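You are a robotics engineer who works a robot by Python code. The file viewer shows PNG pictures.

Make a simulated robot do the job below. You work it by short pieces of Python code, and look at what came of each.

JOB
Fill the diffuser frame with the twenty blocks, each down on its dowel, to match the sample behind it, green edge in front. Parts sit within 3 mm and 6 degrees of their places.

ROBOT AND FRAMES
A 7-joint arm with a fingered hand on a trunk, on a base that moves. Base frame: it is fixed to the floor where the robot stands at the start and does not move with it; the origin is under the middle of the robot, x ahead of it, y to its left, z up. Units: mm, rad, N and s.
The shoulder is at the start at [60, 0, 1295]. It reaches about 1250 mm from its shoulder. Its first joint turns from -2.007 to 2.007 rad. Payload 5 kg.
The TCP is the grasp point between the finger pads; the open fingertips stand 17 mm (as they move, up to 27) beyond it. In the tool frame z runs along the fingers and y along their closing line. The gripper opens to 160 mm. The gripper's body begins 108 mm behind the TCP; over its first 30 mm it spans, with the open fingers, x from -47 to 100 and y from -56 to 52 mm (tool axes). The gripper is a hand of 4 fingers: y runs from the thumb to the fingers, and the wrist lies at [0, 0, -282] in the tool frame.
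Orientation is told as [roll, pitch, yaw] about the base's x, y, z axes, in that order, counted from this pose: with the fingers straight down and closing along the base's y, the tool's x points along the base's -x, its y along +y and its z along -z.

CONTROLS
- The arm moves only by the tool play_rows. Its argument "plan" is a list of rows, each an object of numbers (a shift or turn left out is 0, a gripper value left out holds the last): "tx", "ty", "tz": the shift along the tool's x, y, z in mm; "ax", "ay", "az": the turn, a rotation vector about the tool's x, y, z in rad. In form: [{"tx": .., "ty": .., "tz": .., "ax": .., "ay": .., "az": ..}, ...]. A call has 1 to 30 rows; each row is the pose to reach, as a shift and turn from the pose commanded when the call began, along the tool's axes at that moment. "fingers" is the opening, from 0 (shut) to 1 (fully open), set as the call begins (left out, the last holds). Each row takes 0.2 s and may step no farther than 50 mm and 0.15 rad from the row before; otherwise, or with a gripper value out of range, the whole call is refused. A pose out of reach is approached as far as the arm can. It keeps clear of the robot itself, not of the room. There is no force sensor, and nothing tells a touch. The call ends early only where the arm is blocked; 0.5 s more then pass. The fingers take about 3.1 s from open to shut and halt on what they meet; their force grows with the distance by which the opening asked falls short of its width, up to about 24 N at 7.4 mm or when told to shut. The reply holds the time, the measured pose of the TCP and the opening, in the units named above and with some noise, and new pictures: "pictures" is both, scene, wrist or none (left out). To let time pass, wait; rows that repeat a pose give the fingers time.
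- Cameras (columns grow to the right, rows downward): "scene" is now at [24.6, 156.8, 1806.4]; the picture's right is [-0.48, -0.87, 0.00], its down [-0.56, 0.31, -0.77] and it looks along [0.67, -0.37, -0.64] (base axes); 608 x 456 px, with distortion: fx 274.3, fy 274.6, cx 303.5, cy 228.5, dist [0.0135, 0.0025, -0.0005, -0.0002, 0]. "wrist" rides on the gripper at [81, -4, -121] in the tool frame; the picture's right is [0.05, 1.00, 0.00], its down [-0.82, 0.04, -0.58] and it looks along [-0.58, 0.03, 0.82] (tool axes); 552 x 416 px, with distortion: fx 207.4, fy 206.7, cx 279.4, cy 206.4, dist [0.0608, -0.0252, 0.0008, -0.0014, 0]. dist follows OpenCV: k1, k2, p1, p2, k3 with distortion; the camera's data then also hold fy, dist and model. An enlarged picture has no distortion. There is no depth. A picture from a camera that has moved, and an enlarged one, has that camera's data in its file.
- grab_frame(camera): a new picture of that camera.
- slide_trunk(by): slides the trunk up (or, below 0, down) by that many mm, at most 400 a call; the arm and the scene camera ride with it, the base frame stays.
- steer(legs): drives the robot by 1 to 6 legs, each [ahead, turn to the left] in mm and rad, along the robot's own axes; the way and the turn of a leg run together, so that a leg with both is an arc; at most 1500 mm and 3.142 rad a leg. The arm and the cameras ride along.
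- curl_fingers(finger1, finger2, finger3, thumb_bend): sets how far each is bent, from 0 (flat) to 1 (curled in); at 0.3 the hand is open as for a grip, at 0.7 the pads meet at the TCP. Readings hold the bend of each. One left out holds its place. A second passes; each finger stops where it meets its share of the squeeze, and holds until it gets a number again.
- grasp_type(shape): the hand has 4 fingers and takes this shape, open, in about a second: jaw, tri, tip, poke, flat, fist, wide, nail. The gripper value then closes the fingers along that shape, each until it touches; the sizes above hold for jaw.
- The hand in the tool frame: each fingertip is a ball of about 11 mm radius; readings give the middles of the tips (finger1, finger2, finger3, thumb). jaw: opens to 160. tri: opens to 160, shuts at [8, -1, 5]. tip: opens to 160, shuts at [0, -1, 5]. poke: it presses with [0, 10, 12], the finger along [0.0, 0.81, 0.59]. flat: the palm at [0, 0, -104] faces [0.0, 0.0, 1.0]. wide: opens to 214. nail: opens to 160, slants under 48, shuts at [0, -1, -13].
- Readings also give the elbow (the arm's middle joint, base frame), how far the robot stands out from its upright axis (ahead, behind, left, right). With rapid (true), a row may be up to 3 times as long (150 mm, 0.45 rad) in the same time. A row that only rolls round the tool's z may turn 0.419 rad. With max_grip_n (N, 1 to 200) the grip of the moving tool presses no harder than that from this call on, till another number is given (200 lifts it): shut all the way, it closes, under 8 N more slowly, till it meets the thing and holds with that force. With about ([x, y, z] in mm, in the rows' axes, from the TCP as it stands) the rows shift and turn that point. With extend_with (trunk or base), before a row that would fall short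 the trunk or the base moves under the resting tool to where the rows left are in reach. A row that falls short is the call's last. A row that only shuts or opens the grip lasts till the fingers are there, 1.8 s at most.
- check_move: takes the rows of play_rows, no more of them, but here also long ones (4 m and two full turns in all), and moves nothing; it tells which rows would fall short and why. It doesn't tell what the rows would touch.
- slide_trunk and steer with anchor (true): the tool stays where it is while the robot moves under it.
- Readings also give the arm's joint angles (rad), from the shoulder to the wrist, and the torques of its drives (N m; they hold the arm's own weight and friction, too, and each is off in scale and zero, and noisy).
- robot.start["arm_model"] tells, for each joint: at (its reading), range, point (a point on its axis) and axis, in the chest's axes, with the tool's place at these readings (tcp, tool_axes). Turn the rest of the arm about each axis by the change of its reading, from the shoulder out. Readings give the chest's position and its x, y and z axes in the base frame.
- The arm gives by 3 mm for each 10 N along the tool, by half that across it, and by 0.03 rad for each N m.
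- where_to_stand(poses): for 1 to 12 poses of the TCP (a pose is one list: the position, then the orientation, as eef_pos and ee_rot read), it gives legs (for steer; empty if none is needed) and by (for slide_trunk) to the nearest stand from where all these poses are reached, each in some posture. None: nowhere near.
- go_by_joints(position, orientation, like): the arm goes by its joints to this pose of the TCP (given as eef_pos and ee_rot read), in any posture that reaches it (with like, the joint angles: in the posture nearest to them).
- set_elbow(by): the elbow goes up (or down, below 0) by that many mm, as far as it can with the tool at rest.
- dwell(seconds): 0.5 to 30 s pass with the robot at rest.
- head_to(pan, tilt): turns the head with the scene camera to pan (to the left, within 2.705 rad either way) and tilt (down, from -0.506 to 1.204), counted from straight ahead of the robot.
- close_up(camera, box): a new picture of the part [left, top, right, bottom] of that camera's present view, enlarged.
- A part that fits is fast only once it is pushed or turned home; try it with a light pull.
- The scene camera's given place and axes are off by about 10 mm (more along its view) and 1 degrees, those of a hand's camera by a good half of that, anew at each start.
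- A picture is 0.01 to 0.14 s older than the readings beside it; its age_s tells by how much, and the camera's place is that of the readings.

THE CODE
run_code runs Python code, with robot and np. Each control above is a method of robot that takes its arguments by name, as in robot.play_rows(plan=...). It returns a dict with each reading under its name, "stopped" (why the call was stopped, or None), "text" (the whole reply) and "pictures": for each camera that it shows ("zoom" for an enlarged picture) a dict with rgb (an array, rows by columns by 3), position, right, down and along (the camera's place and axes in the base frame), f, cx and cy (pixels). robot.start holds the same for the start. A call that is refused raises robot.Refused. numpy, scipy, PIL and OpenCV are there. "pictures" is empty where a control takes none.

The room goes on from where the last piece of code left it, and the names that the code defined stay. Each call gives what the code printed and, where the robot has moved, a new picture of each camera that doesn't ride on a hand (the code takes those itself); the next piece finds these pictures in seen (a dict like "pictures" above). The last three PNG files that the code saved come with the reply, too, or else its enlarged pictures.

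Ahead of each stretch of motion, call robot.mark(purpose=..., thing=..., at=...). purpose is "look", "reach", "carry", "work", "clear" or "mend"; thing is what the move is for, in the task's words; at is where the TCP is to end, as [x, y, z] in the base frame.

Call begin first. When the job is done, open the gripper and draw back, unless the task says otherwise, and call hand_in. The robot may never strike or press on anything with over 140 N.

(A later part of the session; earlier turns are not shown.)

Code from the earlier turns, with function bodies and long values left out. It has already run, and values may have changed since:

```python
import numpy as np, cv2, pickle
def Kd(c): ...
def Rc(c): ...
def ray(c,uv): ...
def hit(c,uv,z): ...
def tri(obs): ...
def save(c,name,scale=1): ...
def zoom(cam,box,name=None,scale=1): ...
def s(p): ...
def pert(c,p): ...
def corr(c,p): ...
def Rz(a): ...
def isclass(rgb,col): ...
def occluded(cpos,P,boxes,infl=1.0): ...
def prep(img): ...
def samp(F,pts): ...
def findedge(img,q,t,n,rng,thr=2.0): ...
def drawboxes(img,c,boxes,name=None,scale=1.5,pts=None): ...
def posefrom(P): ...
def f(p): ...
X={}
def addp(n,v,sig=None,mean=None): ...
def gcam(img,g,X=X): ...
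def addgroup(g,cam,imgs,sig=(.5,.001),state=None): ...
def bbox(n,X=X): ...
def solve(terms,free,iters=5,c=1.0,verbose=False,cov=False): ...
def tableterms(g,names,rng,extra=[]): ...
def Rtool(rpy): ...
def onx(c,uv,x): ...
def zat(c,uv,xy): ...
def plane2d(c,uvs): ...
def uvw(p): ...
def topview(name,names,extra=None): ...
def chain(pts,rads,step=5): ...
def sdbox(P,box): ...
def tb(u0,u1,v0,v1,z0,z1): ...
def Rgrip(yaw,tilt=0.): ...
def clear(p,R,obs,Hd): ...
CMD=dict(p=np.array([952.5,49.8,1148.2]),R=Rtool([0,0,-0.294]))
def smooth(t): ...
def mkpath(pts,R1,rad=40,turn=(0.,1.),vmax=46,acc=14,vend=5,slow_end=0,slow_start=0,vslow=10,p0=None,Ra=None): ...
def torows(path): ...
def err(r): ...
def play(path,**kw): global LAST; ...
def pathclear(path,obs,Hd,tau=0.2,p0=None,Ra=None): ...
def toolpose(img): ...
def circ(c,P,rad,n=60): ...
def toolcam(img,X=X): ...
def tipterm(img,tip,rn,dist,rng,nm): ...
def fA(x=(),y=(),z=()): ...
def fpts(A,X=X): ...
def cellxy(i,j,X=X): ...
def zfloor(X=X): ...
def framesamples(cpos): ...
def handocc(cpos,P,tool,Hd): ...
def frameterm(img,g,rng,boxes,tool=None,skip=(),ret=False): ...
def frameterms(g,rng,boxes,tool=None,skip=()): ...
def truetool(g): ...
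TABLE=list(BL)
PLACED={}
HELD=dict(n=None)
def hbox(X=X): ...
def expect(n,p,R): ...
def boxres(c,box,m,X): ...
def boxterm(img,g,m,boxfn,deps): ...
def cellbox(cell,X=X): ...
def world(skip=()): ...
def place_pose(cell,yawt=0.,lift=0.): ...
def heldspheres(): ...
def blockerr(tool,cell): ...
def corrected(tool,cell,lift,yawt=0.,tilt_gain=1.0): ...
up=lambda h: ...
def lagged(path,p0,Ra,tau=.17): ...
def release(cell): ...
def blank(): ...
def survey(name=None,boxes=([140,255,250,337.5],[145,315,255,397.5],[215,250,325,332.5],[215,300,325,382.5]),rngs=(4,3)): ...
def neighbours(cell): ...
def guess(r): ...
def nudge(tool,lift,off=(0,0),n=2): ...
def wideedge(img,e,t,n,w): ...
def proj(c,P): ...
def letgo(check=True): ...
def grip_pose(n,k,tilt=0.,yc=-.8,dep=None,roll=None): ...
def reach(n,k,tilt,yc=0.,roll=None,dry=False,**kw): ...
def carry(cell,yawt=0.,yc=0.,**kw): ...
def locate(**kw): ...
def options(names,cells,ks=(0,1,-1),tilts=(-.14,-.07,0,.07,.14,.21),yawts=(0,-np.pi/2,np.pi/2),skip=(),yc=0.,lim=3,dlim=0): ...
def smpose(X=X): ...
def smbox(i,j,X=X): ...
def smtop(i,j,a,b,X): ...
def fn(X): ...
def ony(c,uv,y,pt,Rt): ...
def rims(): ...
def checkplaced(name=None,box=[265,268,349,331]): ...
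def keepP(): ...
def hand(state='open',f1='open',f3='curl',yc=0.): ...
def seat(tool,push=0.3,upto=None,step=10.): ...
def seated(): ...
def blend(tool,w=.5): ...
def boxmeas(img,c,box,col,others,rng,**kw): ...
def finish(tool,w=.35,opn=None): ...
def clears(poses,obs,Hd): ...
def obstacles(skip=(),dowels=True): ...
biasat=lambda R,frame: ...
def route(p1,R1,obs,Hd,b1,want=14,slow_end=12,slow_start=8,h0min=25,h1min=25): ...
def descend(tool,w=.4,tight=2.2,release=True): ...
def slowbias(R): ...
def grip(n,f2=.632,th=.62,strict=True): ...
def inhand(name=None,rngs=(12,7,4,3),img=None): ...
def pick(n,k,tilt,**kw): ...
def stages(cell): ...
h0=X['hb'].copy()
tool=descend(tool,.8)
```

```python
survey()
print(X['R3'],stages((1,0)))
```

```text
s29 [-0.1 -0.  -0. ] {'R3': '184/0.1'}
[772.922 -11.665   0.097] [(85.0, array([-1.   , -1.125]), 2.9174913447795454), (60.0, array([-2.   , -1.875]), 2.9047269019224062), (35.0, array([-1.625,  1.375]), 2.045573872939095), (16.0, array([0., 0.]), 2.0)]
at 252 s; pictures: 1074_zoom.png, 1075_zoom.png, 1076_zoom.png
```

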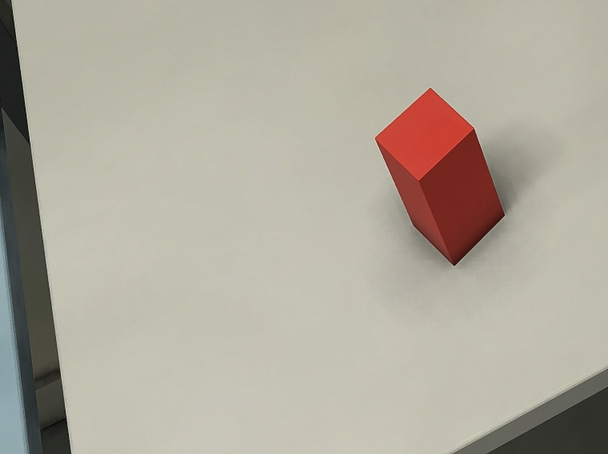

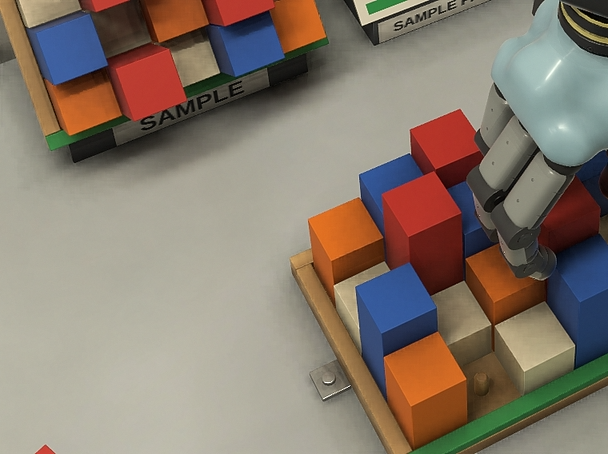

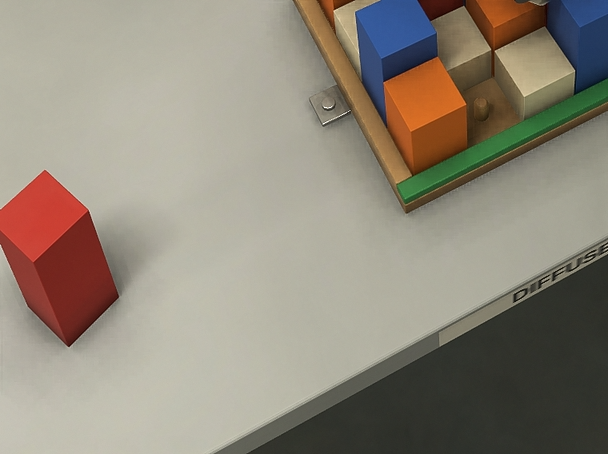

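```python
pick('R3',0,.07)
assert HELD['ok']
tool=carry((1,0),0.)
```

```text
route 35 55 0 0.55 rows 15 {'P31': 5.0, 'self': 7.6, 'P30': 11.6, 'P42': 15.9, 'P12': 19.2}
t 255.0 rows 15 at [772.0, -11.8, 968.9] off [ 0.6 -0.1 -0.5] [ 2. -1.  4.] stopped None
[0.57, 0.56, 0.86, 0.55] [[30.8, 37.2, 6.0], [0.2, 39.4, 6.6], [-29.8, -17.4, -22.1], [0.1, -41.1, 3.2]] [-0.445, 0.597, -0.103, 2.286, 0.408, 0.206, -2.0]
want top [-0.5 -0.5 -1.8]
in hand: top [-0.96  0.55 -0.62] bottom [  6.76  -1.77 108.65] turn(mrad) [1. 0. 0.] n 131 mad 0.13 sd [0.15 0.04 0.16] [1. 2. 3.] scores 125 124
bias [ 0.7 -0.6  0.2]
gripped 256.2 [0.57, 0.61, 0.86, 0.63] [[30.8, 37.2, 6.0], [0.1, 29.3, 7.6], [-29.8, -17.4, -22.1], [0.1, -28.3, 4.7]]
in hand: top [-1.03  0.39  0.36] bottom [  6.92  -1.98 109.61] turn(mrad) [2. 3. 0.] n 127 mad 0.12 sd [0.15 0.04 0.17] [1. 2. 3.] scores 122 122
stages [(85.0, [-1.0, -1.1], 2.9), (60.0, [-2.0, -1.9], 2.9), (35.0, [-1.6, 1.4], 2.0), (16.0, [0.0, 0.0], 2.0)]
clear at seat {'open': (14.1, 'P31'), 'shut': (17.8, 'P01')}
route 45 25 0 0.55 rows 12 {'table': -0.7, 'P01': 9.1, 'P00': 31.1, 'P21': 32.4, 'P12': 39.6}
t 259.2 rows 13 at [674.9, -276.2, 1073.5] off [ 1.3  1.4 -1. ] [4. 1. 3.] stopped None
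[0.57, 0.6, 0.86, 0.62] [[30.8, 37.2, 6.0], [-0.1, 30.2, 7.8], [-29.8, -17.4, -22.1], [-0.3, -28.6, 4.3]] [-0.005, 0.351, -0.298, 2.363, 0.412, 0.415, -2.229]
in hand: top [-1.11  1.52  0.18] bottom [  6.89  -3.18 109.35] turn(mrad) [23.  3. -1.] n 124 mad 0.14 sd [0.16 0.04 0.18] [1. 2. 3.] scores 114 114
w85 true-cmd [ 3.09  1.01 -0.71] [3.1 0.  2.3] blocks 537 0.13 frame 79 0.64 sd [0.34 0.32 0.22]
bottom vs dowel (ahead,left,up) [-0.65 -0.05 91.57] yaw deg 0.19 tilt deg [0.08 0.02]
at 259 s; pictures: scene, a.png, b.png
```

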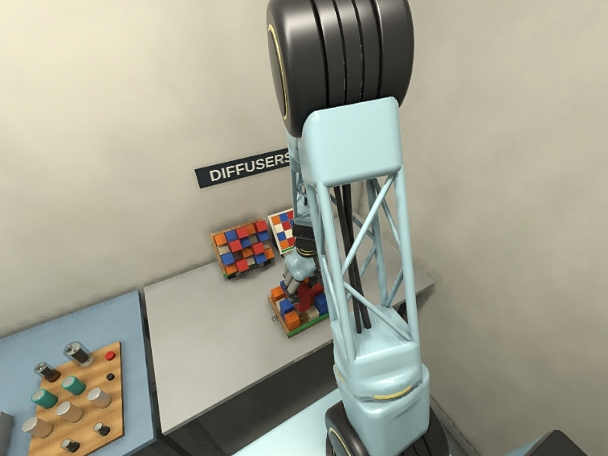

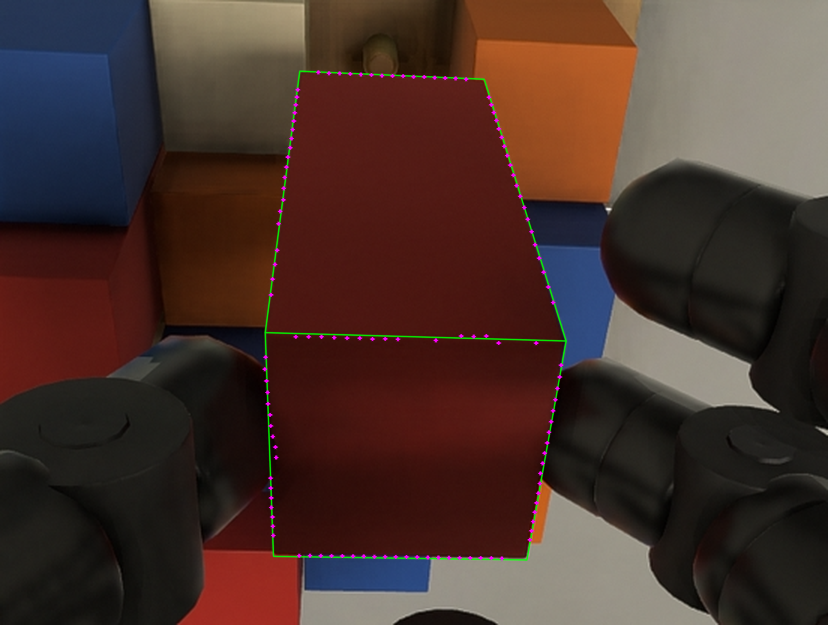

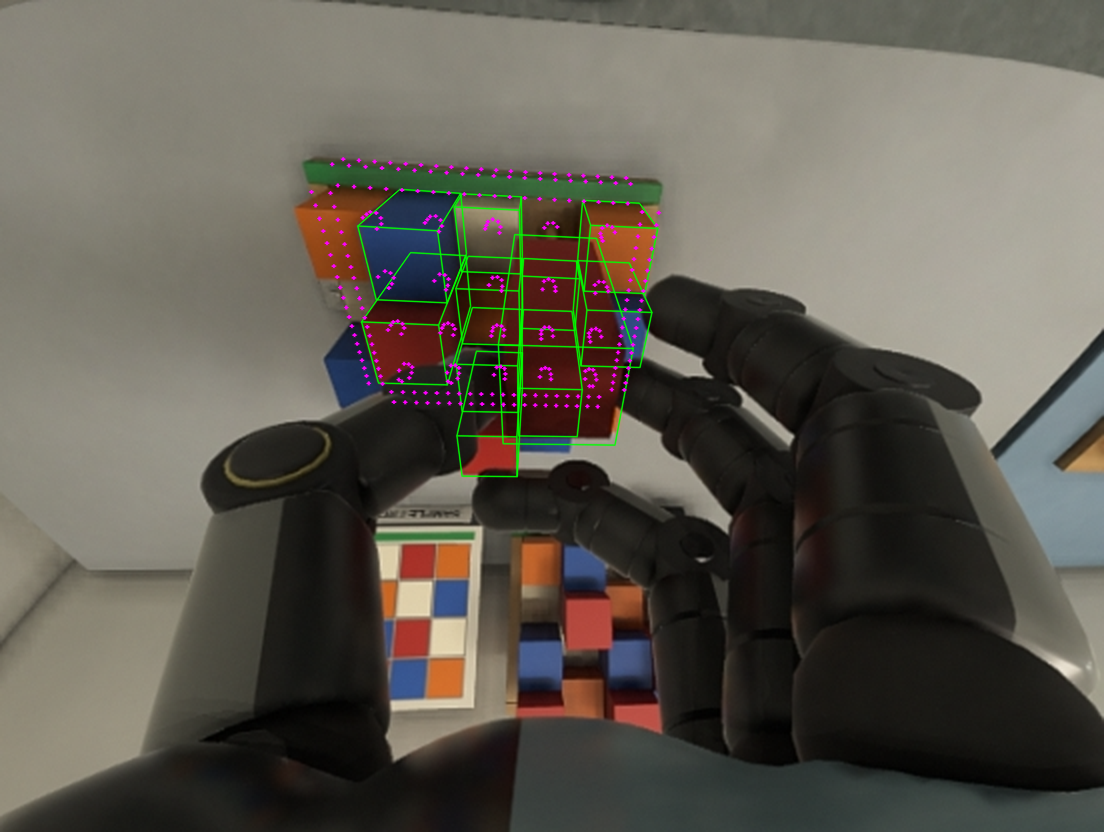

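```python
tool=descend(tool,.5)
print(HELD['e'],len(PLACED),TABLE)
```

```text
bottom vs dowel (ahead,left,up) [-0.65 -0.05 91.57] yaw deg 0.19 tilt deg [0.08 0.02]
bias measured [ 3.1  1.  -0.7] used [ 2.7  0.5 -0.4]
bottom vs dowel (ahead,left,up) [-0.82 -0.86 91.87] yaw deg 0.13 tilt deg [0.05 0.1 ]
t 261.1 rows 8 at [675.1, -275.4, 1019.8] off [ 1.9 -0.1 -1.4] [2. 1. 4.] stopped None
[0.57, 0.6, 0.86, 0.62] [[30.8, 37.2, 6.0], [-0.1, 30.2, 7.8], [-29.8, -17.4, -22.1], [-0.3, -28.6, 4.3]] [0.103, 0.459, -0.178, 2.375, 0.503, 0.29, -2.321]
in hand: top [-1.04  1.46  0.03] bottom [  6.94  -3.19 109.2 ] turn(mrad) [23.  3. -1.] n 129 mad 0.19 sd [0.12 0.04 0.15] [1. 1. 3.] scores 120 120
w86 true-cmd [ 3.08 -0.52 -1.15] [2.3 3.9 5. ] blocks 476 0.16 frame 101 1.31 sd [0.29 0.25 0.17]
bottom vs dowel (ahead,left,up) [-1.6   0.49 37.9 ] yaw deg 0.23 tilt deg [0.22 0.  ]
bottom vs dowel (ahead,left,up) [-1.6   0.49 37.9 ] yaw deg 0.23 tilt deg [0.22 0.  ]
bias measured [ 3.1 -0.5 -1.2] used [ 2.9 -0.4 -0.9]
bottom vs dowel (ahead,left,up) [-1.67  0.5  38.11] yaw deg 0.17 tilt deg [0.17 0.01]
t 262.6 rows 6 at [674.0, -276.2, 981.2] off [-0.4  0.  -1.5] [-4. -1. -3.] stopped None
[0.57, 0.6, 0.86, 0.62] [[30.8, 37.2, 6.0], [-0.1, 30.2, 7.8], [-29.8, -17.4, -22.1], [-0.3, -28.6, 4.3]] [0.194, 0.541, -0.075, 2.377, 0.546, 0.185, -2.363]
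in hand: top [-0.94  1.48 -0.26] bottom [  7.1   -3.01 108.92] turn(mrad) [21.  3.  1.] n 106 mad 0.23 sd [0.13 0.04 0.16] [1. 1. 3.] scores 98 98
w87 true-cmd [ 1.83 -0.38 -0.7 ] [-4.1 -1.1 -1.4] blocks 441 0.21 frame 141 0.26 sd [0.24 0.22 0.14]
bottom vs dowel (ahead,left,up) [-0.61 -0.59  0.21] yaw deg -0.41 tilt deg [-0.3   0.17]
released 263.5 [0.57, 0.56, 0.86, 0.56] [[30.8, 37.2, 6.0], [0.0, 38.9, 7.3], [-29.8, -17.4, -22.1], [0.3, -42.1, 4.5]]
in hand: top [-1.38  1.35 -0.17] bottom [  6.75  -2.96 109.01] turn(mrad) [20.  4.  1.] n 109 mad 0.19 sd [0.13 0.04 0.16] [1. 1. 3.] scores 99 99
w88 true-cmd [ 1.9  -0.4  -0.58] [-4.3 -1.  -1.4] blocks 575 0.22 frame 131 0.27 sd [0.19 0.2  0.13]
bottom vs dowel (ahead,left,up) [-0.19 -0.55  0.28] yaw deg -0.45 tilt deg [-0.25  0.09]
{'P11': [0.12, 0.14, -0.0, 0.0], 'P41': [0.01, 0.11, 0.0, -0.09], 'P32': [-0.09, 0.1, -0.0, 0.0], 'P02': [-0.07, 0.1, 0.02, 0.0], 'P20': [0.03, 0.01, 0.0, 0.17], 'P00': [-0.14, 0.33, -0.0, 0.11], 'P21': [0.14, 0.05, 0.01, -0.01], 'P40': [-0.01, -0.24, 0.0, 0.05], 'P33': [-0.08, -0.0, 0.01, -0.03], 'P03': [0.08, -0.23, 0.0, -0.04], 'P22': [0.11, -0.0, 0.01, 0.01], 'P13': [-0.06, -0.07, -0.0, 0.0], 'P30': [-0.15, 0.21, -0.0, -0.14], 'P01': [-0.25, -0.06, 0.0, -0.17], 'P42': [-0.12, -0.0, -0.0, -0.0], 'P23': [0.0, 0.18, -0.0, -0.06], 'P43': [-0.12, -0.05, 0.0, 0.0], 'P12': [0.2, 0.1, 0.0, 0.01], 'P31': [-0.05, -0.24, 0.0, 0.0], 'P10': [-0.46, -0.26, -0.0, -0.0]}
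(array([-0.195, -0.552,  0.277]), np.float64(-0.007771429610307079)) 20 []
at 263 s; pictures: scene, b.png, a.png
```

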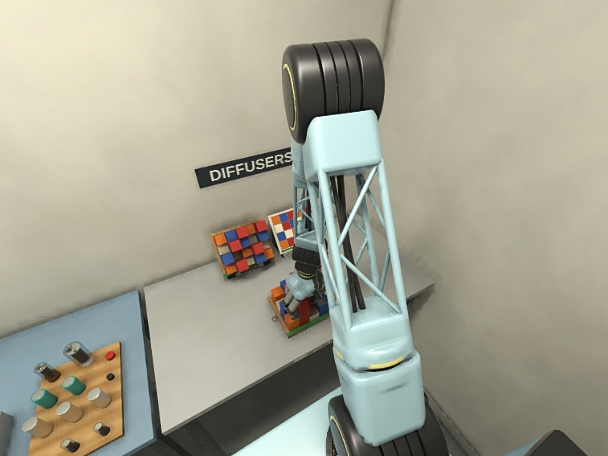

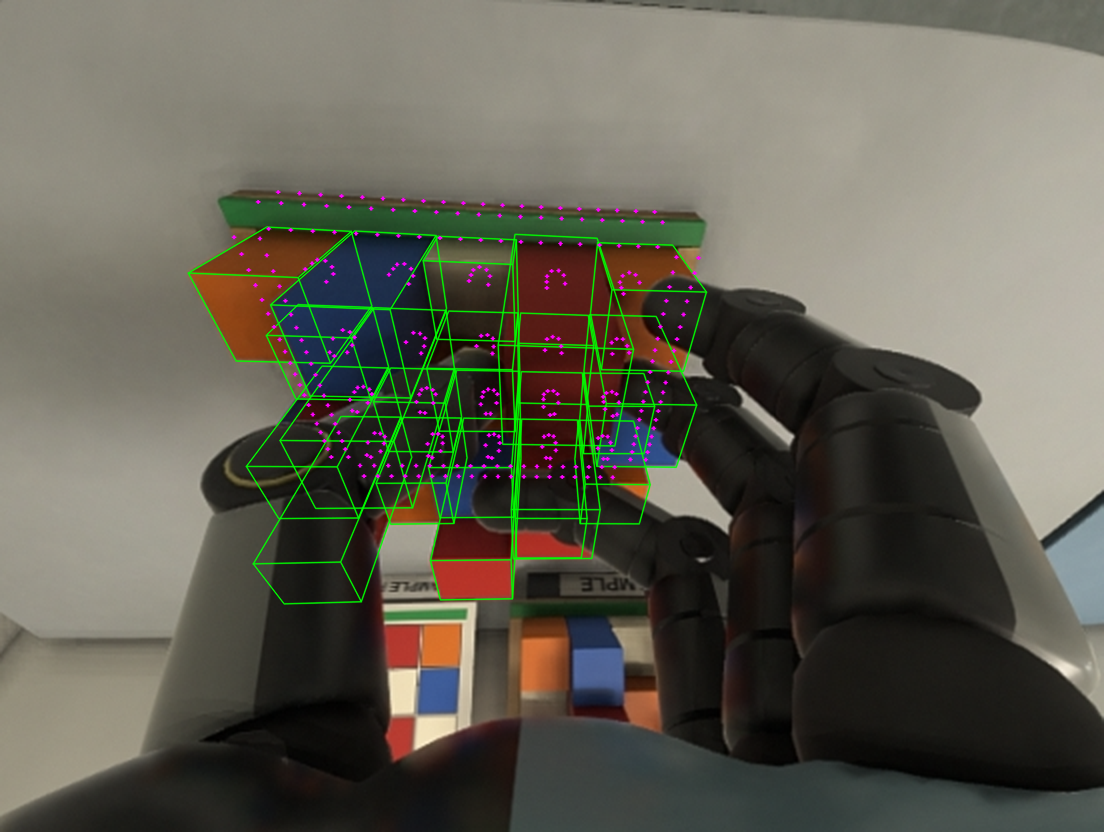

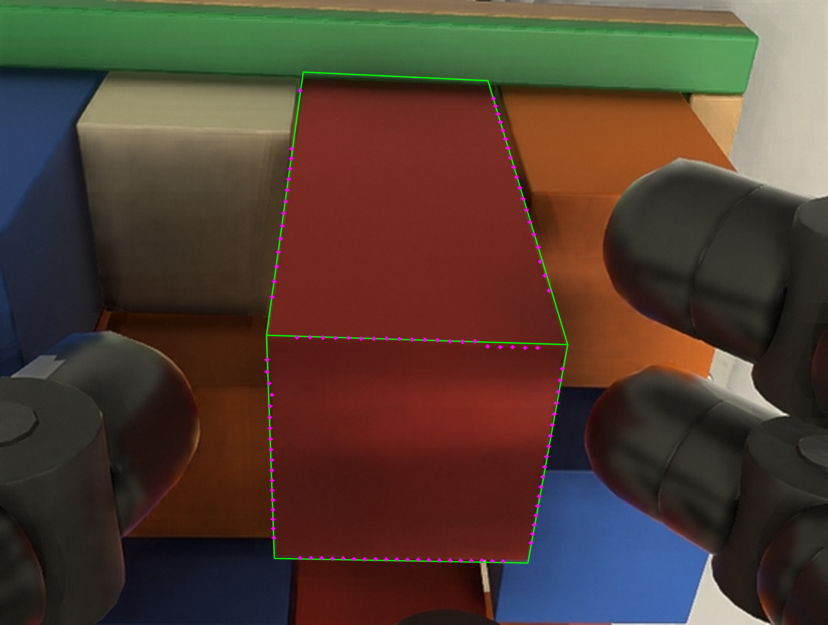

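```python
p0=CMD['p'].copy();R0_=CMD['R'].copy()
pend=np.array([600.,-400.,1150.])
p1=p0+[0,0,50.]
path1=mkpath([p1],R0_,vend=12,slow_start=8)
path2=mkpath([p1+[0,0,45.],pend],R0_,rad=45,p0=p1,Ra=R0_,vend=12)
ck=robot.check_move(plan=torows(path1+path2))['text'];print(ck,len(path1),len(path2))
assert 'every row is in reach' in ck
robot.mark(purpose='clear',thing='diffuser frame',at=pend.tolist())
play(path1)
r=play(path2,fingers=1.)
print(r['text'])
checkplaced('c.png')
zoom('scene',[200,195,360,340],'d.png',2)
w=robot.grab_frame(camera='wrist')['pictures']['wrist'];save(w,'e.png',2)
```

```text
every row is in reach
fingertips at the last pose, as now bent (base frame): [[583.0, -356.0, 1142.0], [612.0, -363.0, 1144.0], [622.0, -426.0, 1173.0], [589.0, -441.0, 1143.0]] 3 7
t 264.6 rows 3 at [674.1, -278.0, 1033.2] off [-0.3 -1.8  0.5] [ 3.  2. -1.] stopped None
t 266.4 rows 7 at [602.7, -400.2, 1148.2] off [ 2.7 -0.2 -1.8] [ 4.  0. -1.] stopped None
t: 266.4
eef_pos: [602.7, -400.2, 1148.2]
ee_rot: [0.046, -0.075, -0.295]
width: 146.5
shape: jaw
bend: [0.32, 0.33, 0.32, 0.34]
fingertips: [[30.0, 87.6, 5.7], [0.0, 85.2, 6.6], [-30.2, 86.3, 7.1], [0.0, -88.2, 3.6]]
joint angles: [0.208, 0.246, -0.408, 2.269, 0.304, 0.63, -2.419]
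joint torques: [0.28, -29.78, -0.91, -11.85, 0.14, 0.13, -0.3]
elbow: [406.9, -142.3, 1768.8]
joints allow a turn about the tool's z of: [6.283, -0.698]
trunk travel left (down, up): [-650.0, 340.0]
robot x, y, heading: [219.2, -31.7, -0.294]
stands out: [520.0, 310.0, 350.0, 350.0]
chest position: [220.5, -32.2, 1296.0]
chest axes: [[0.9573, -0.2891, -0.0002], [0.2891, 0.9573, 0.0], [0.0002, -0.0001, 1.0]]
head pan, tilt: [-0.506, 0.7]
{'P11': ([0.1, 0.2, -0.2, 0.0], 2), 'P41': ([-0.0, 0.1, 0.1, -0.1], 12), 'P32': ([-0.1, 0.1, -0.1, 0.0], 1), 'P02': ([-0.1, 0.2, 1.1, -0.1], 33), 'P20': ([-0.1, -0.1, 0.0, -0.0], 41), 'P00': ([-0.2, 0.2, -0.0, -0.0], 90), 'P21': ([0.2, 0.2, 0.5, -0.0], 43), 'P40': ([0.0, -0.3, 0.1, 0.1], 51), 'P33': ([-0.1, -0.1, 0.3, -0.1], 32), 'P03': ([0.1, -0.2, -0.1, 0.1], 75), 'P22': ([0.1, 0.0, 0.3, -0.0], 43), 'P13': ([-0.1, -0.1, -0.1, -0.1], 36), 'P30': ([-0.2, 0.1, -0.0, -0.1], 94), 'P01': ([-0.2, -0.3, 0.0, -0.0], 84), 'P42': ([-0.2, -0.1, -0.2, -0.1], 31), 'P23': ([-0.1, 0.1, -0.2, -0.1], 58), 'P43': ([-0.2, -0.2, 0.3, -0.1], 22), 'P12': ([0.2, 0.2, 0.1, 0.0], 86), 'P31': ([-0.0, -0.3, 0.1, 0.1], 72), 'P10': ([-0.3, -0.3, -0.2, 0.0], 93)}
at 266 s; pictures: scene, c.png, d.png, e.png
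```

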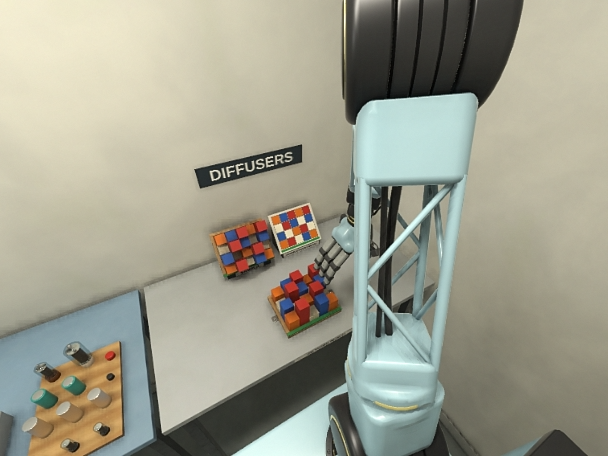

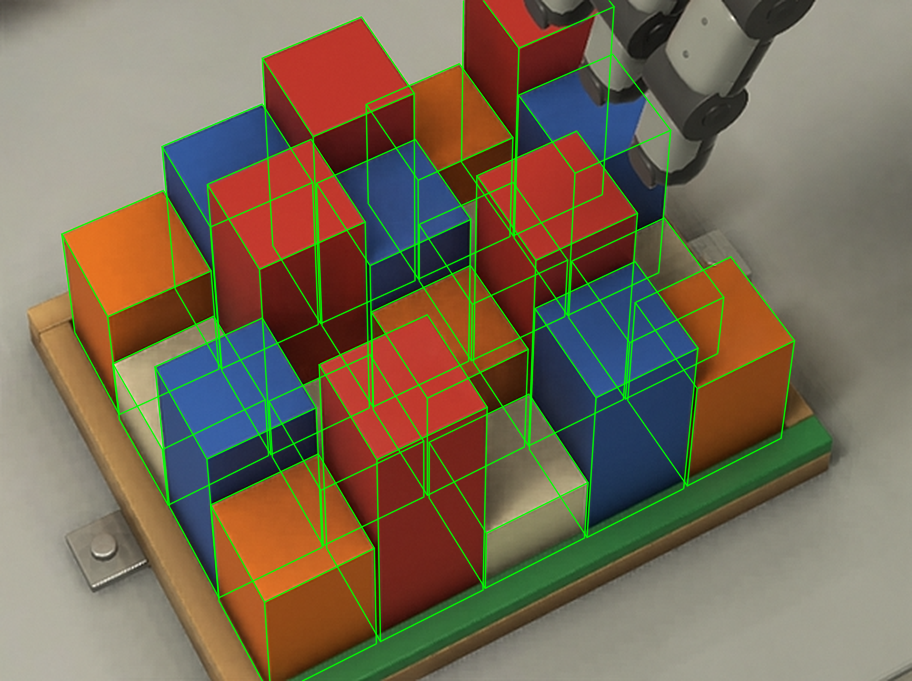

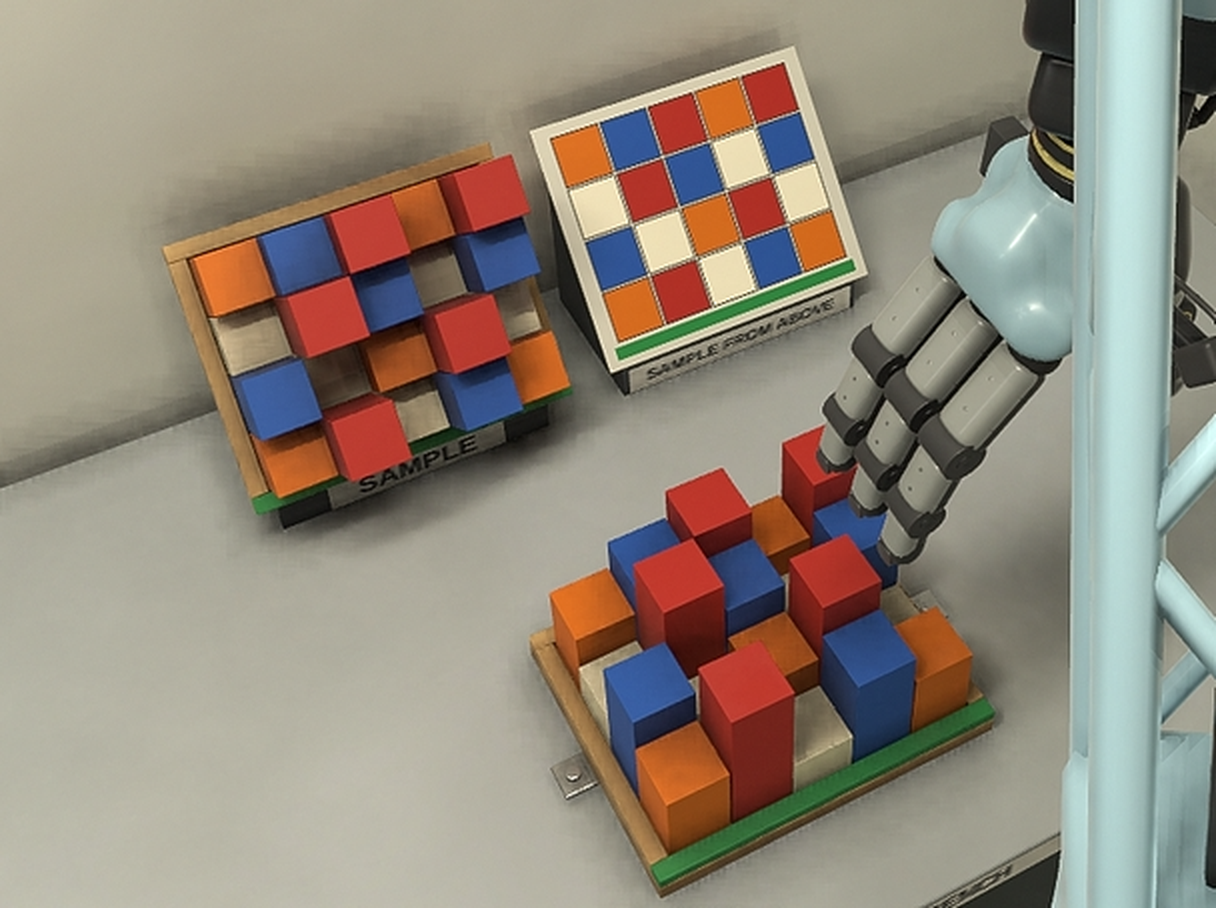

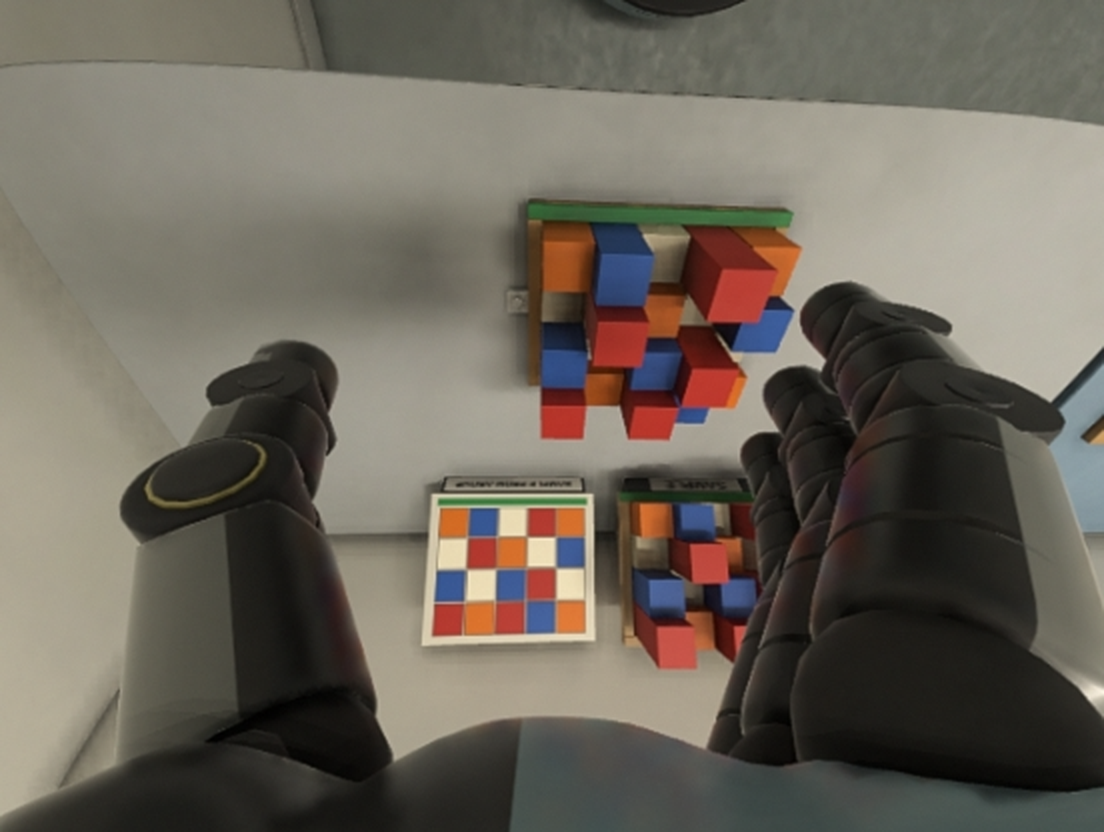

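Request:
hand_in()

```text
Handed in.
```

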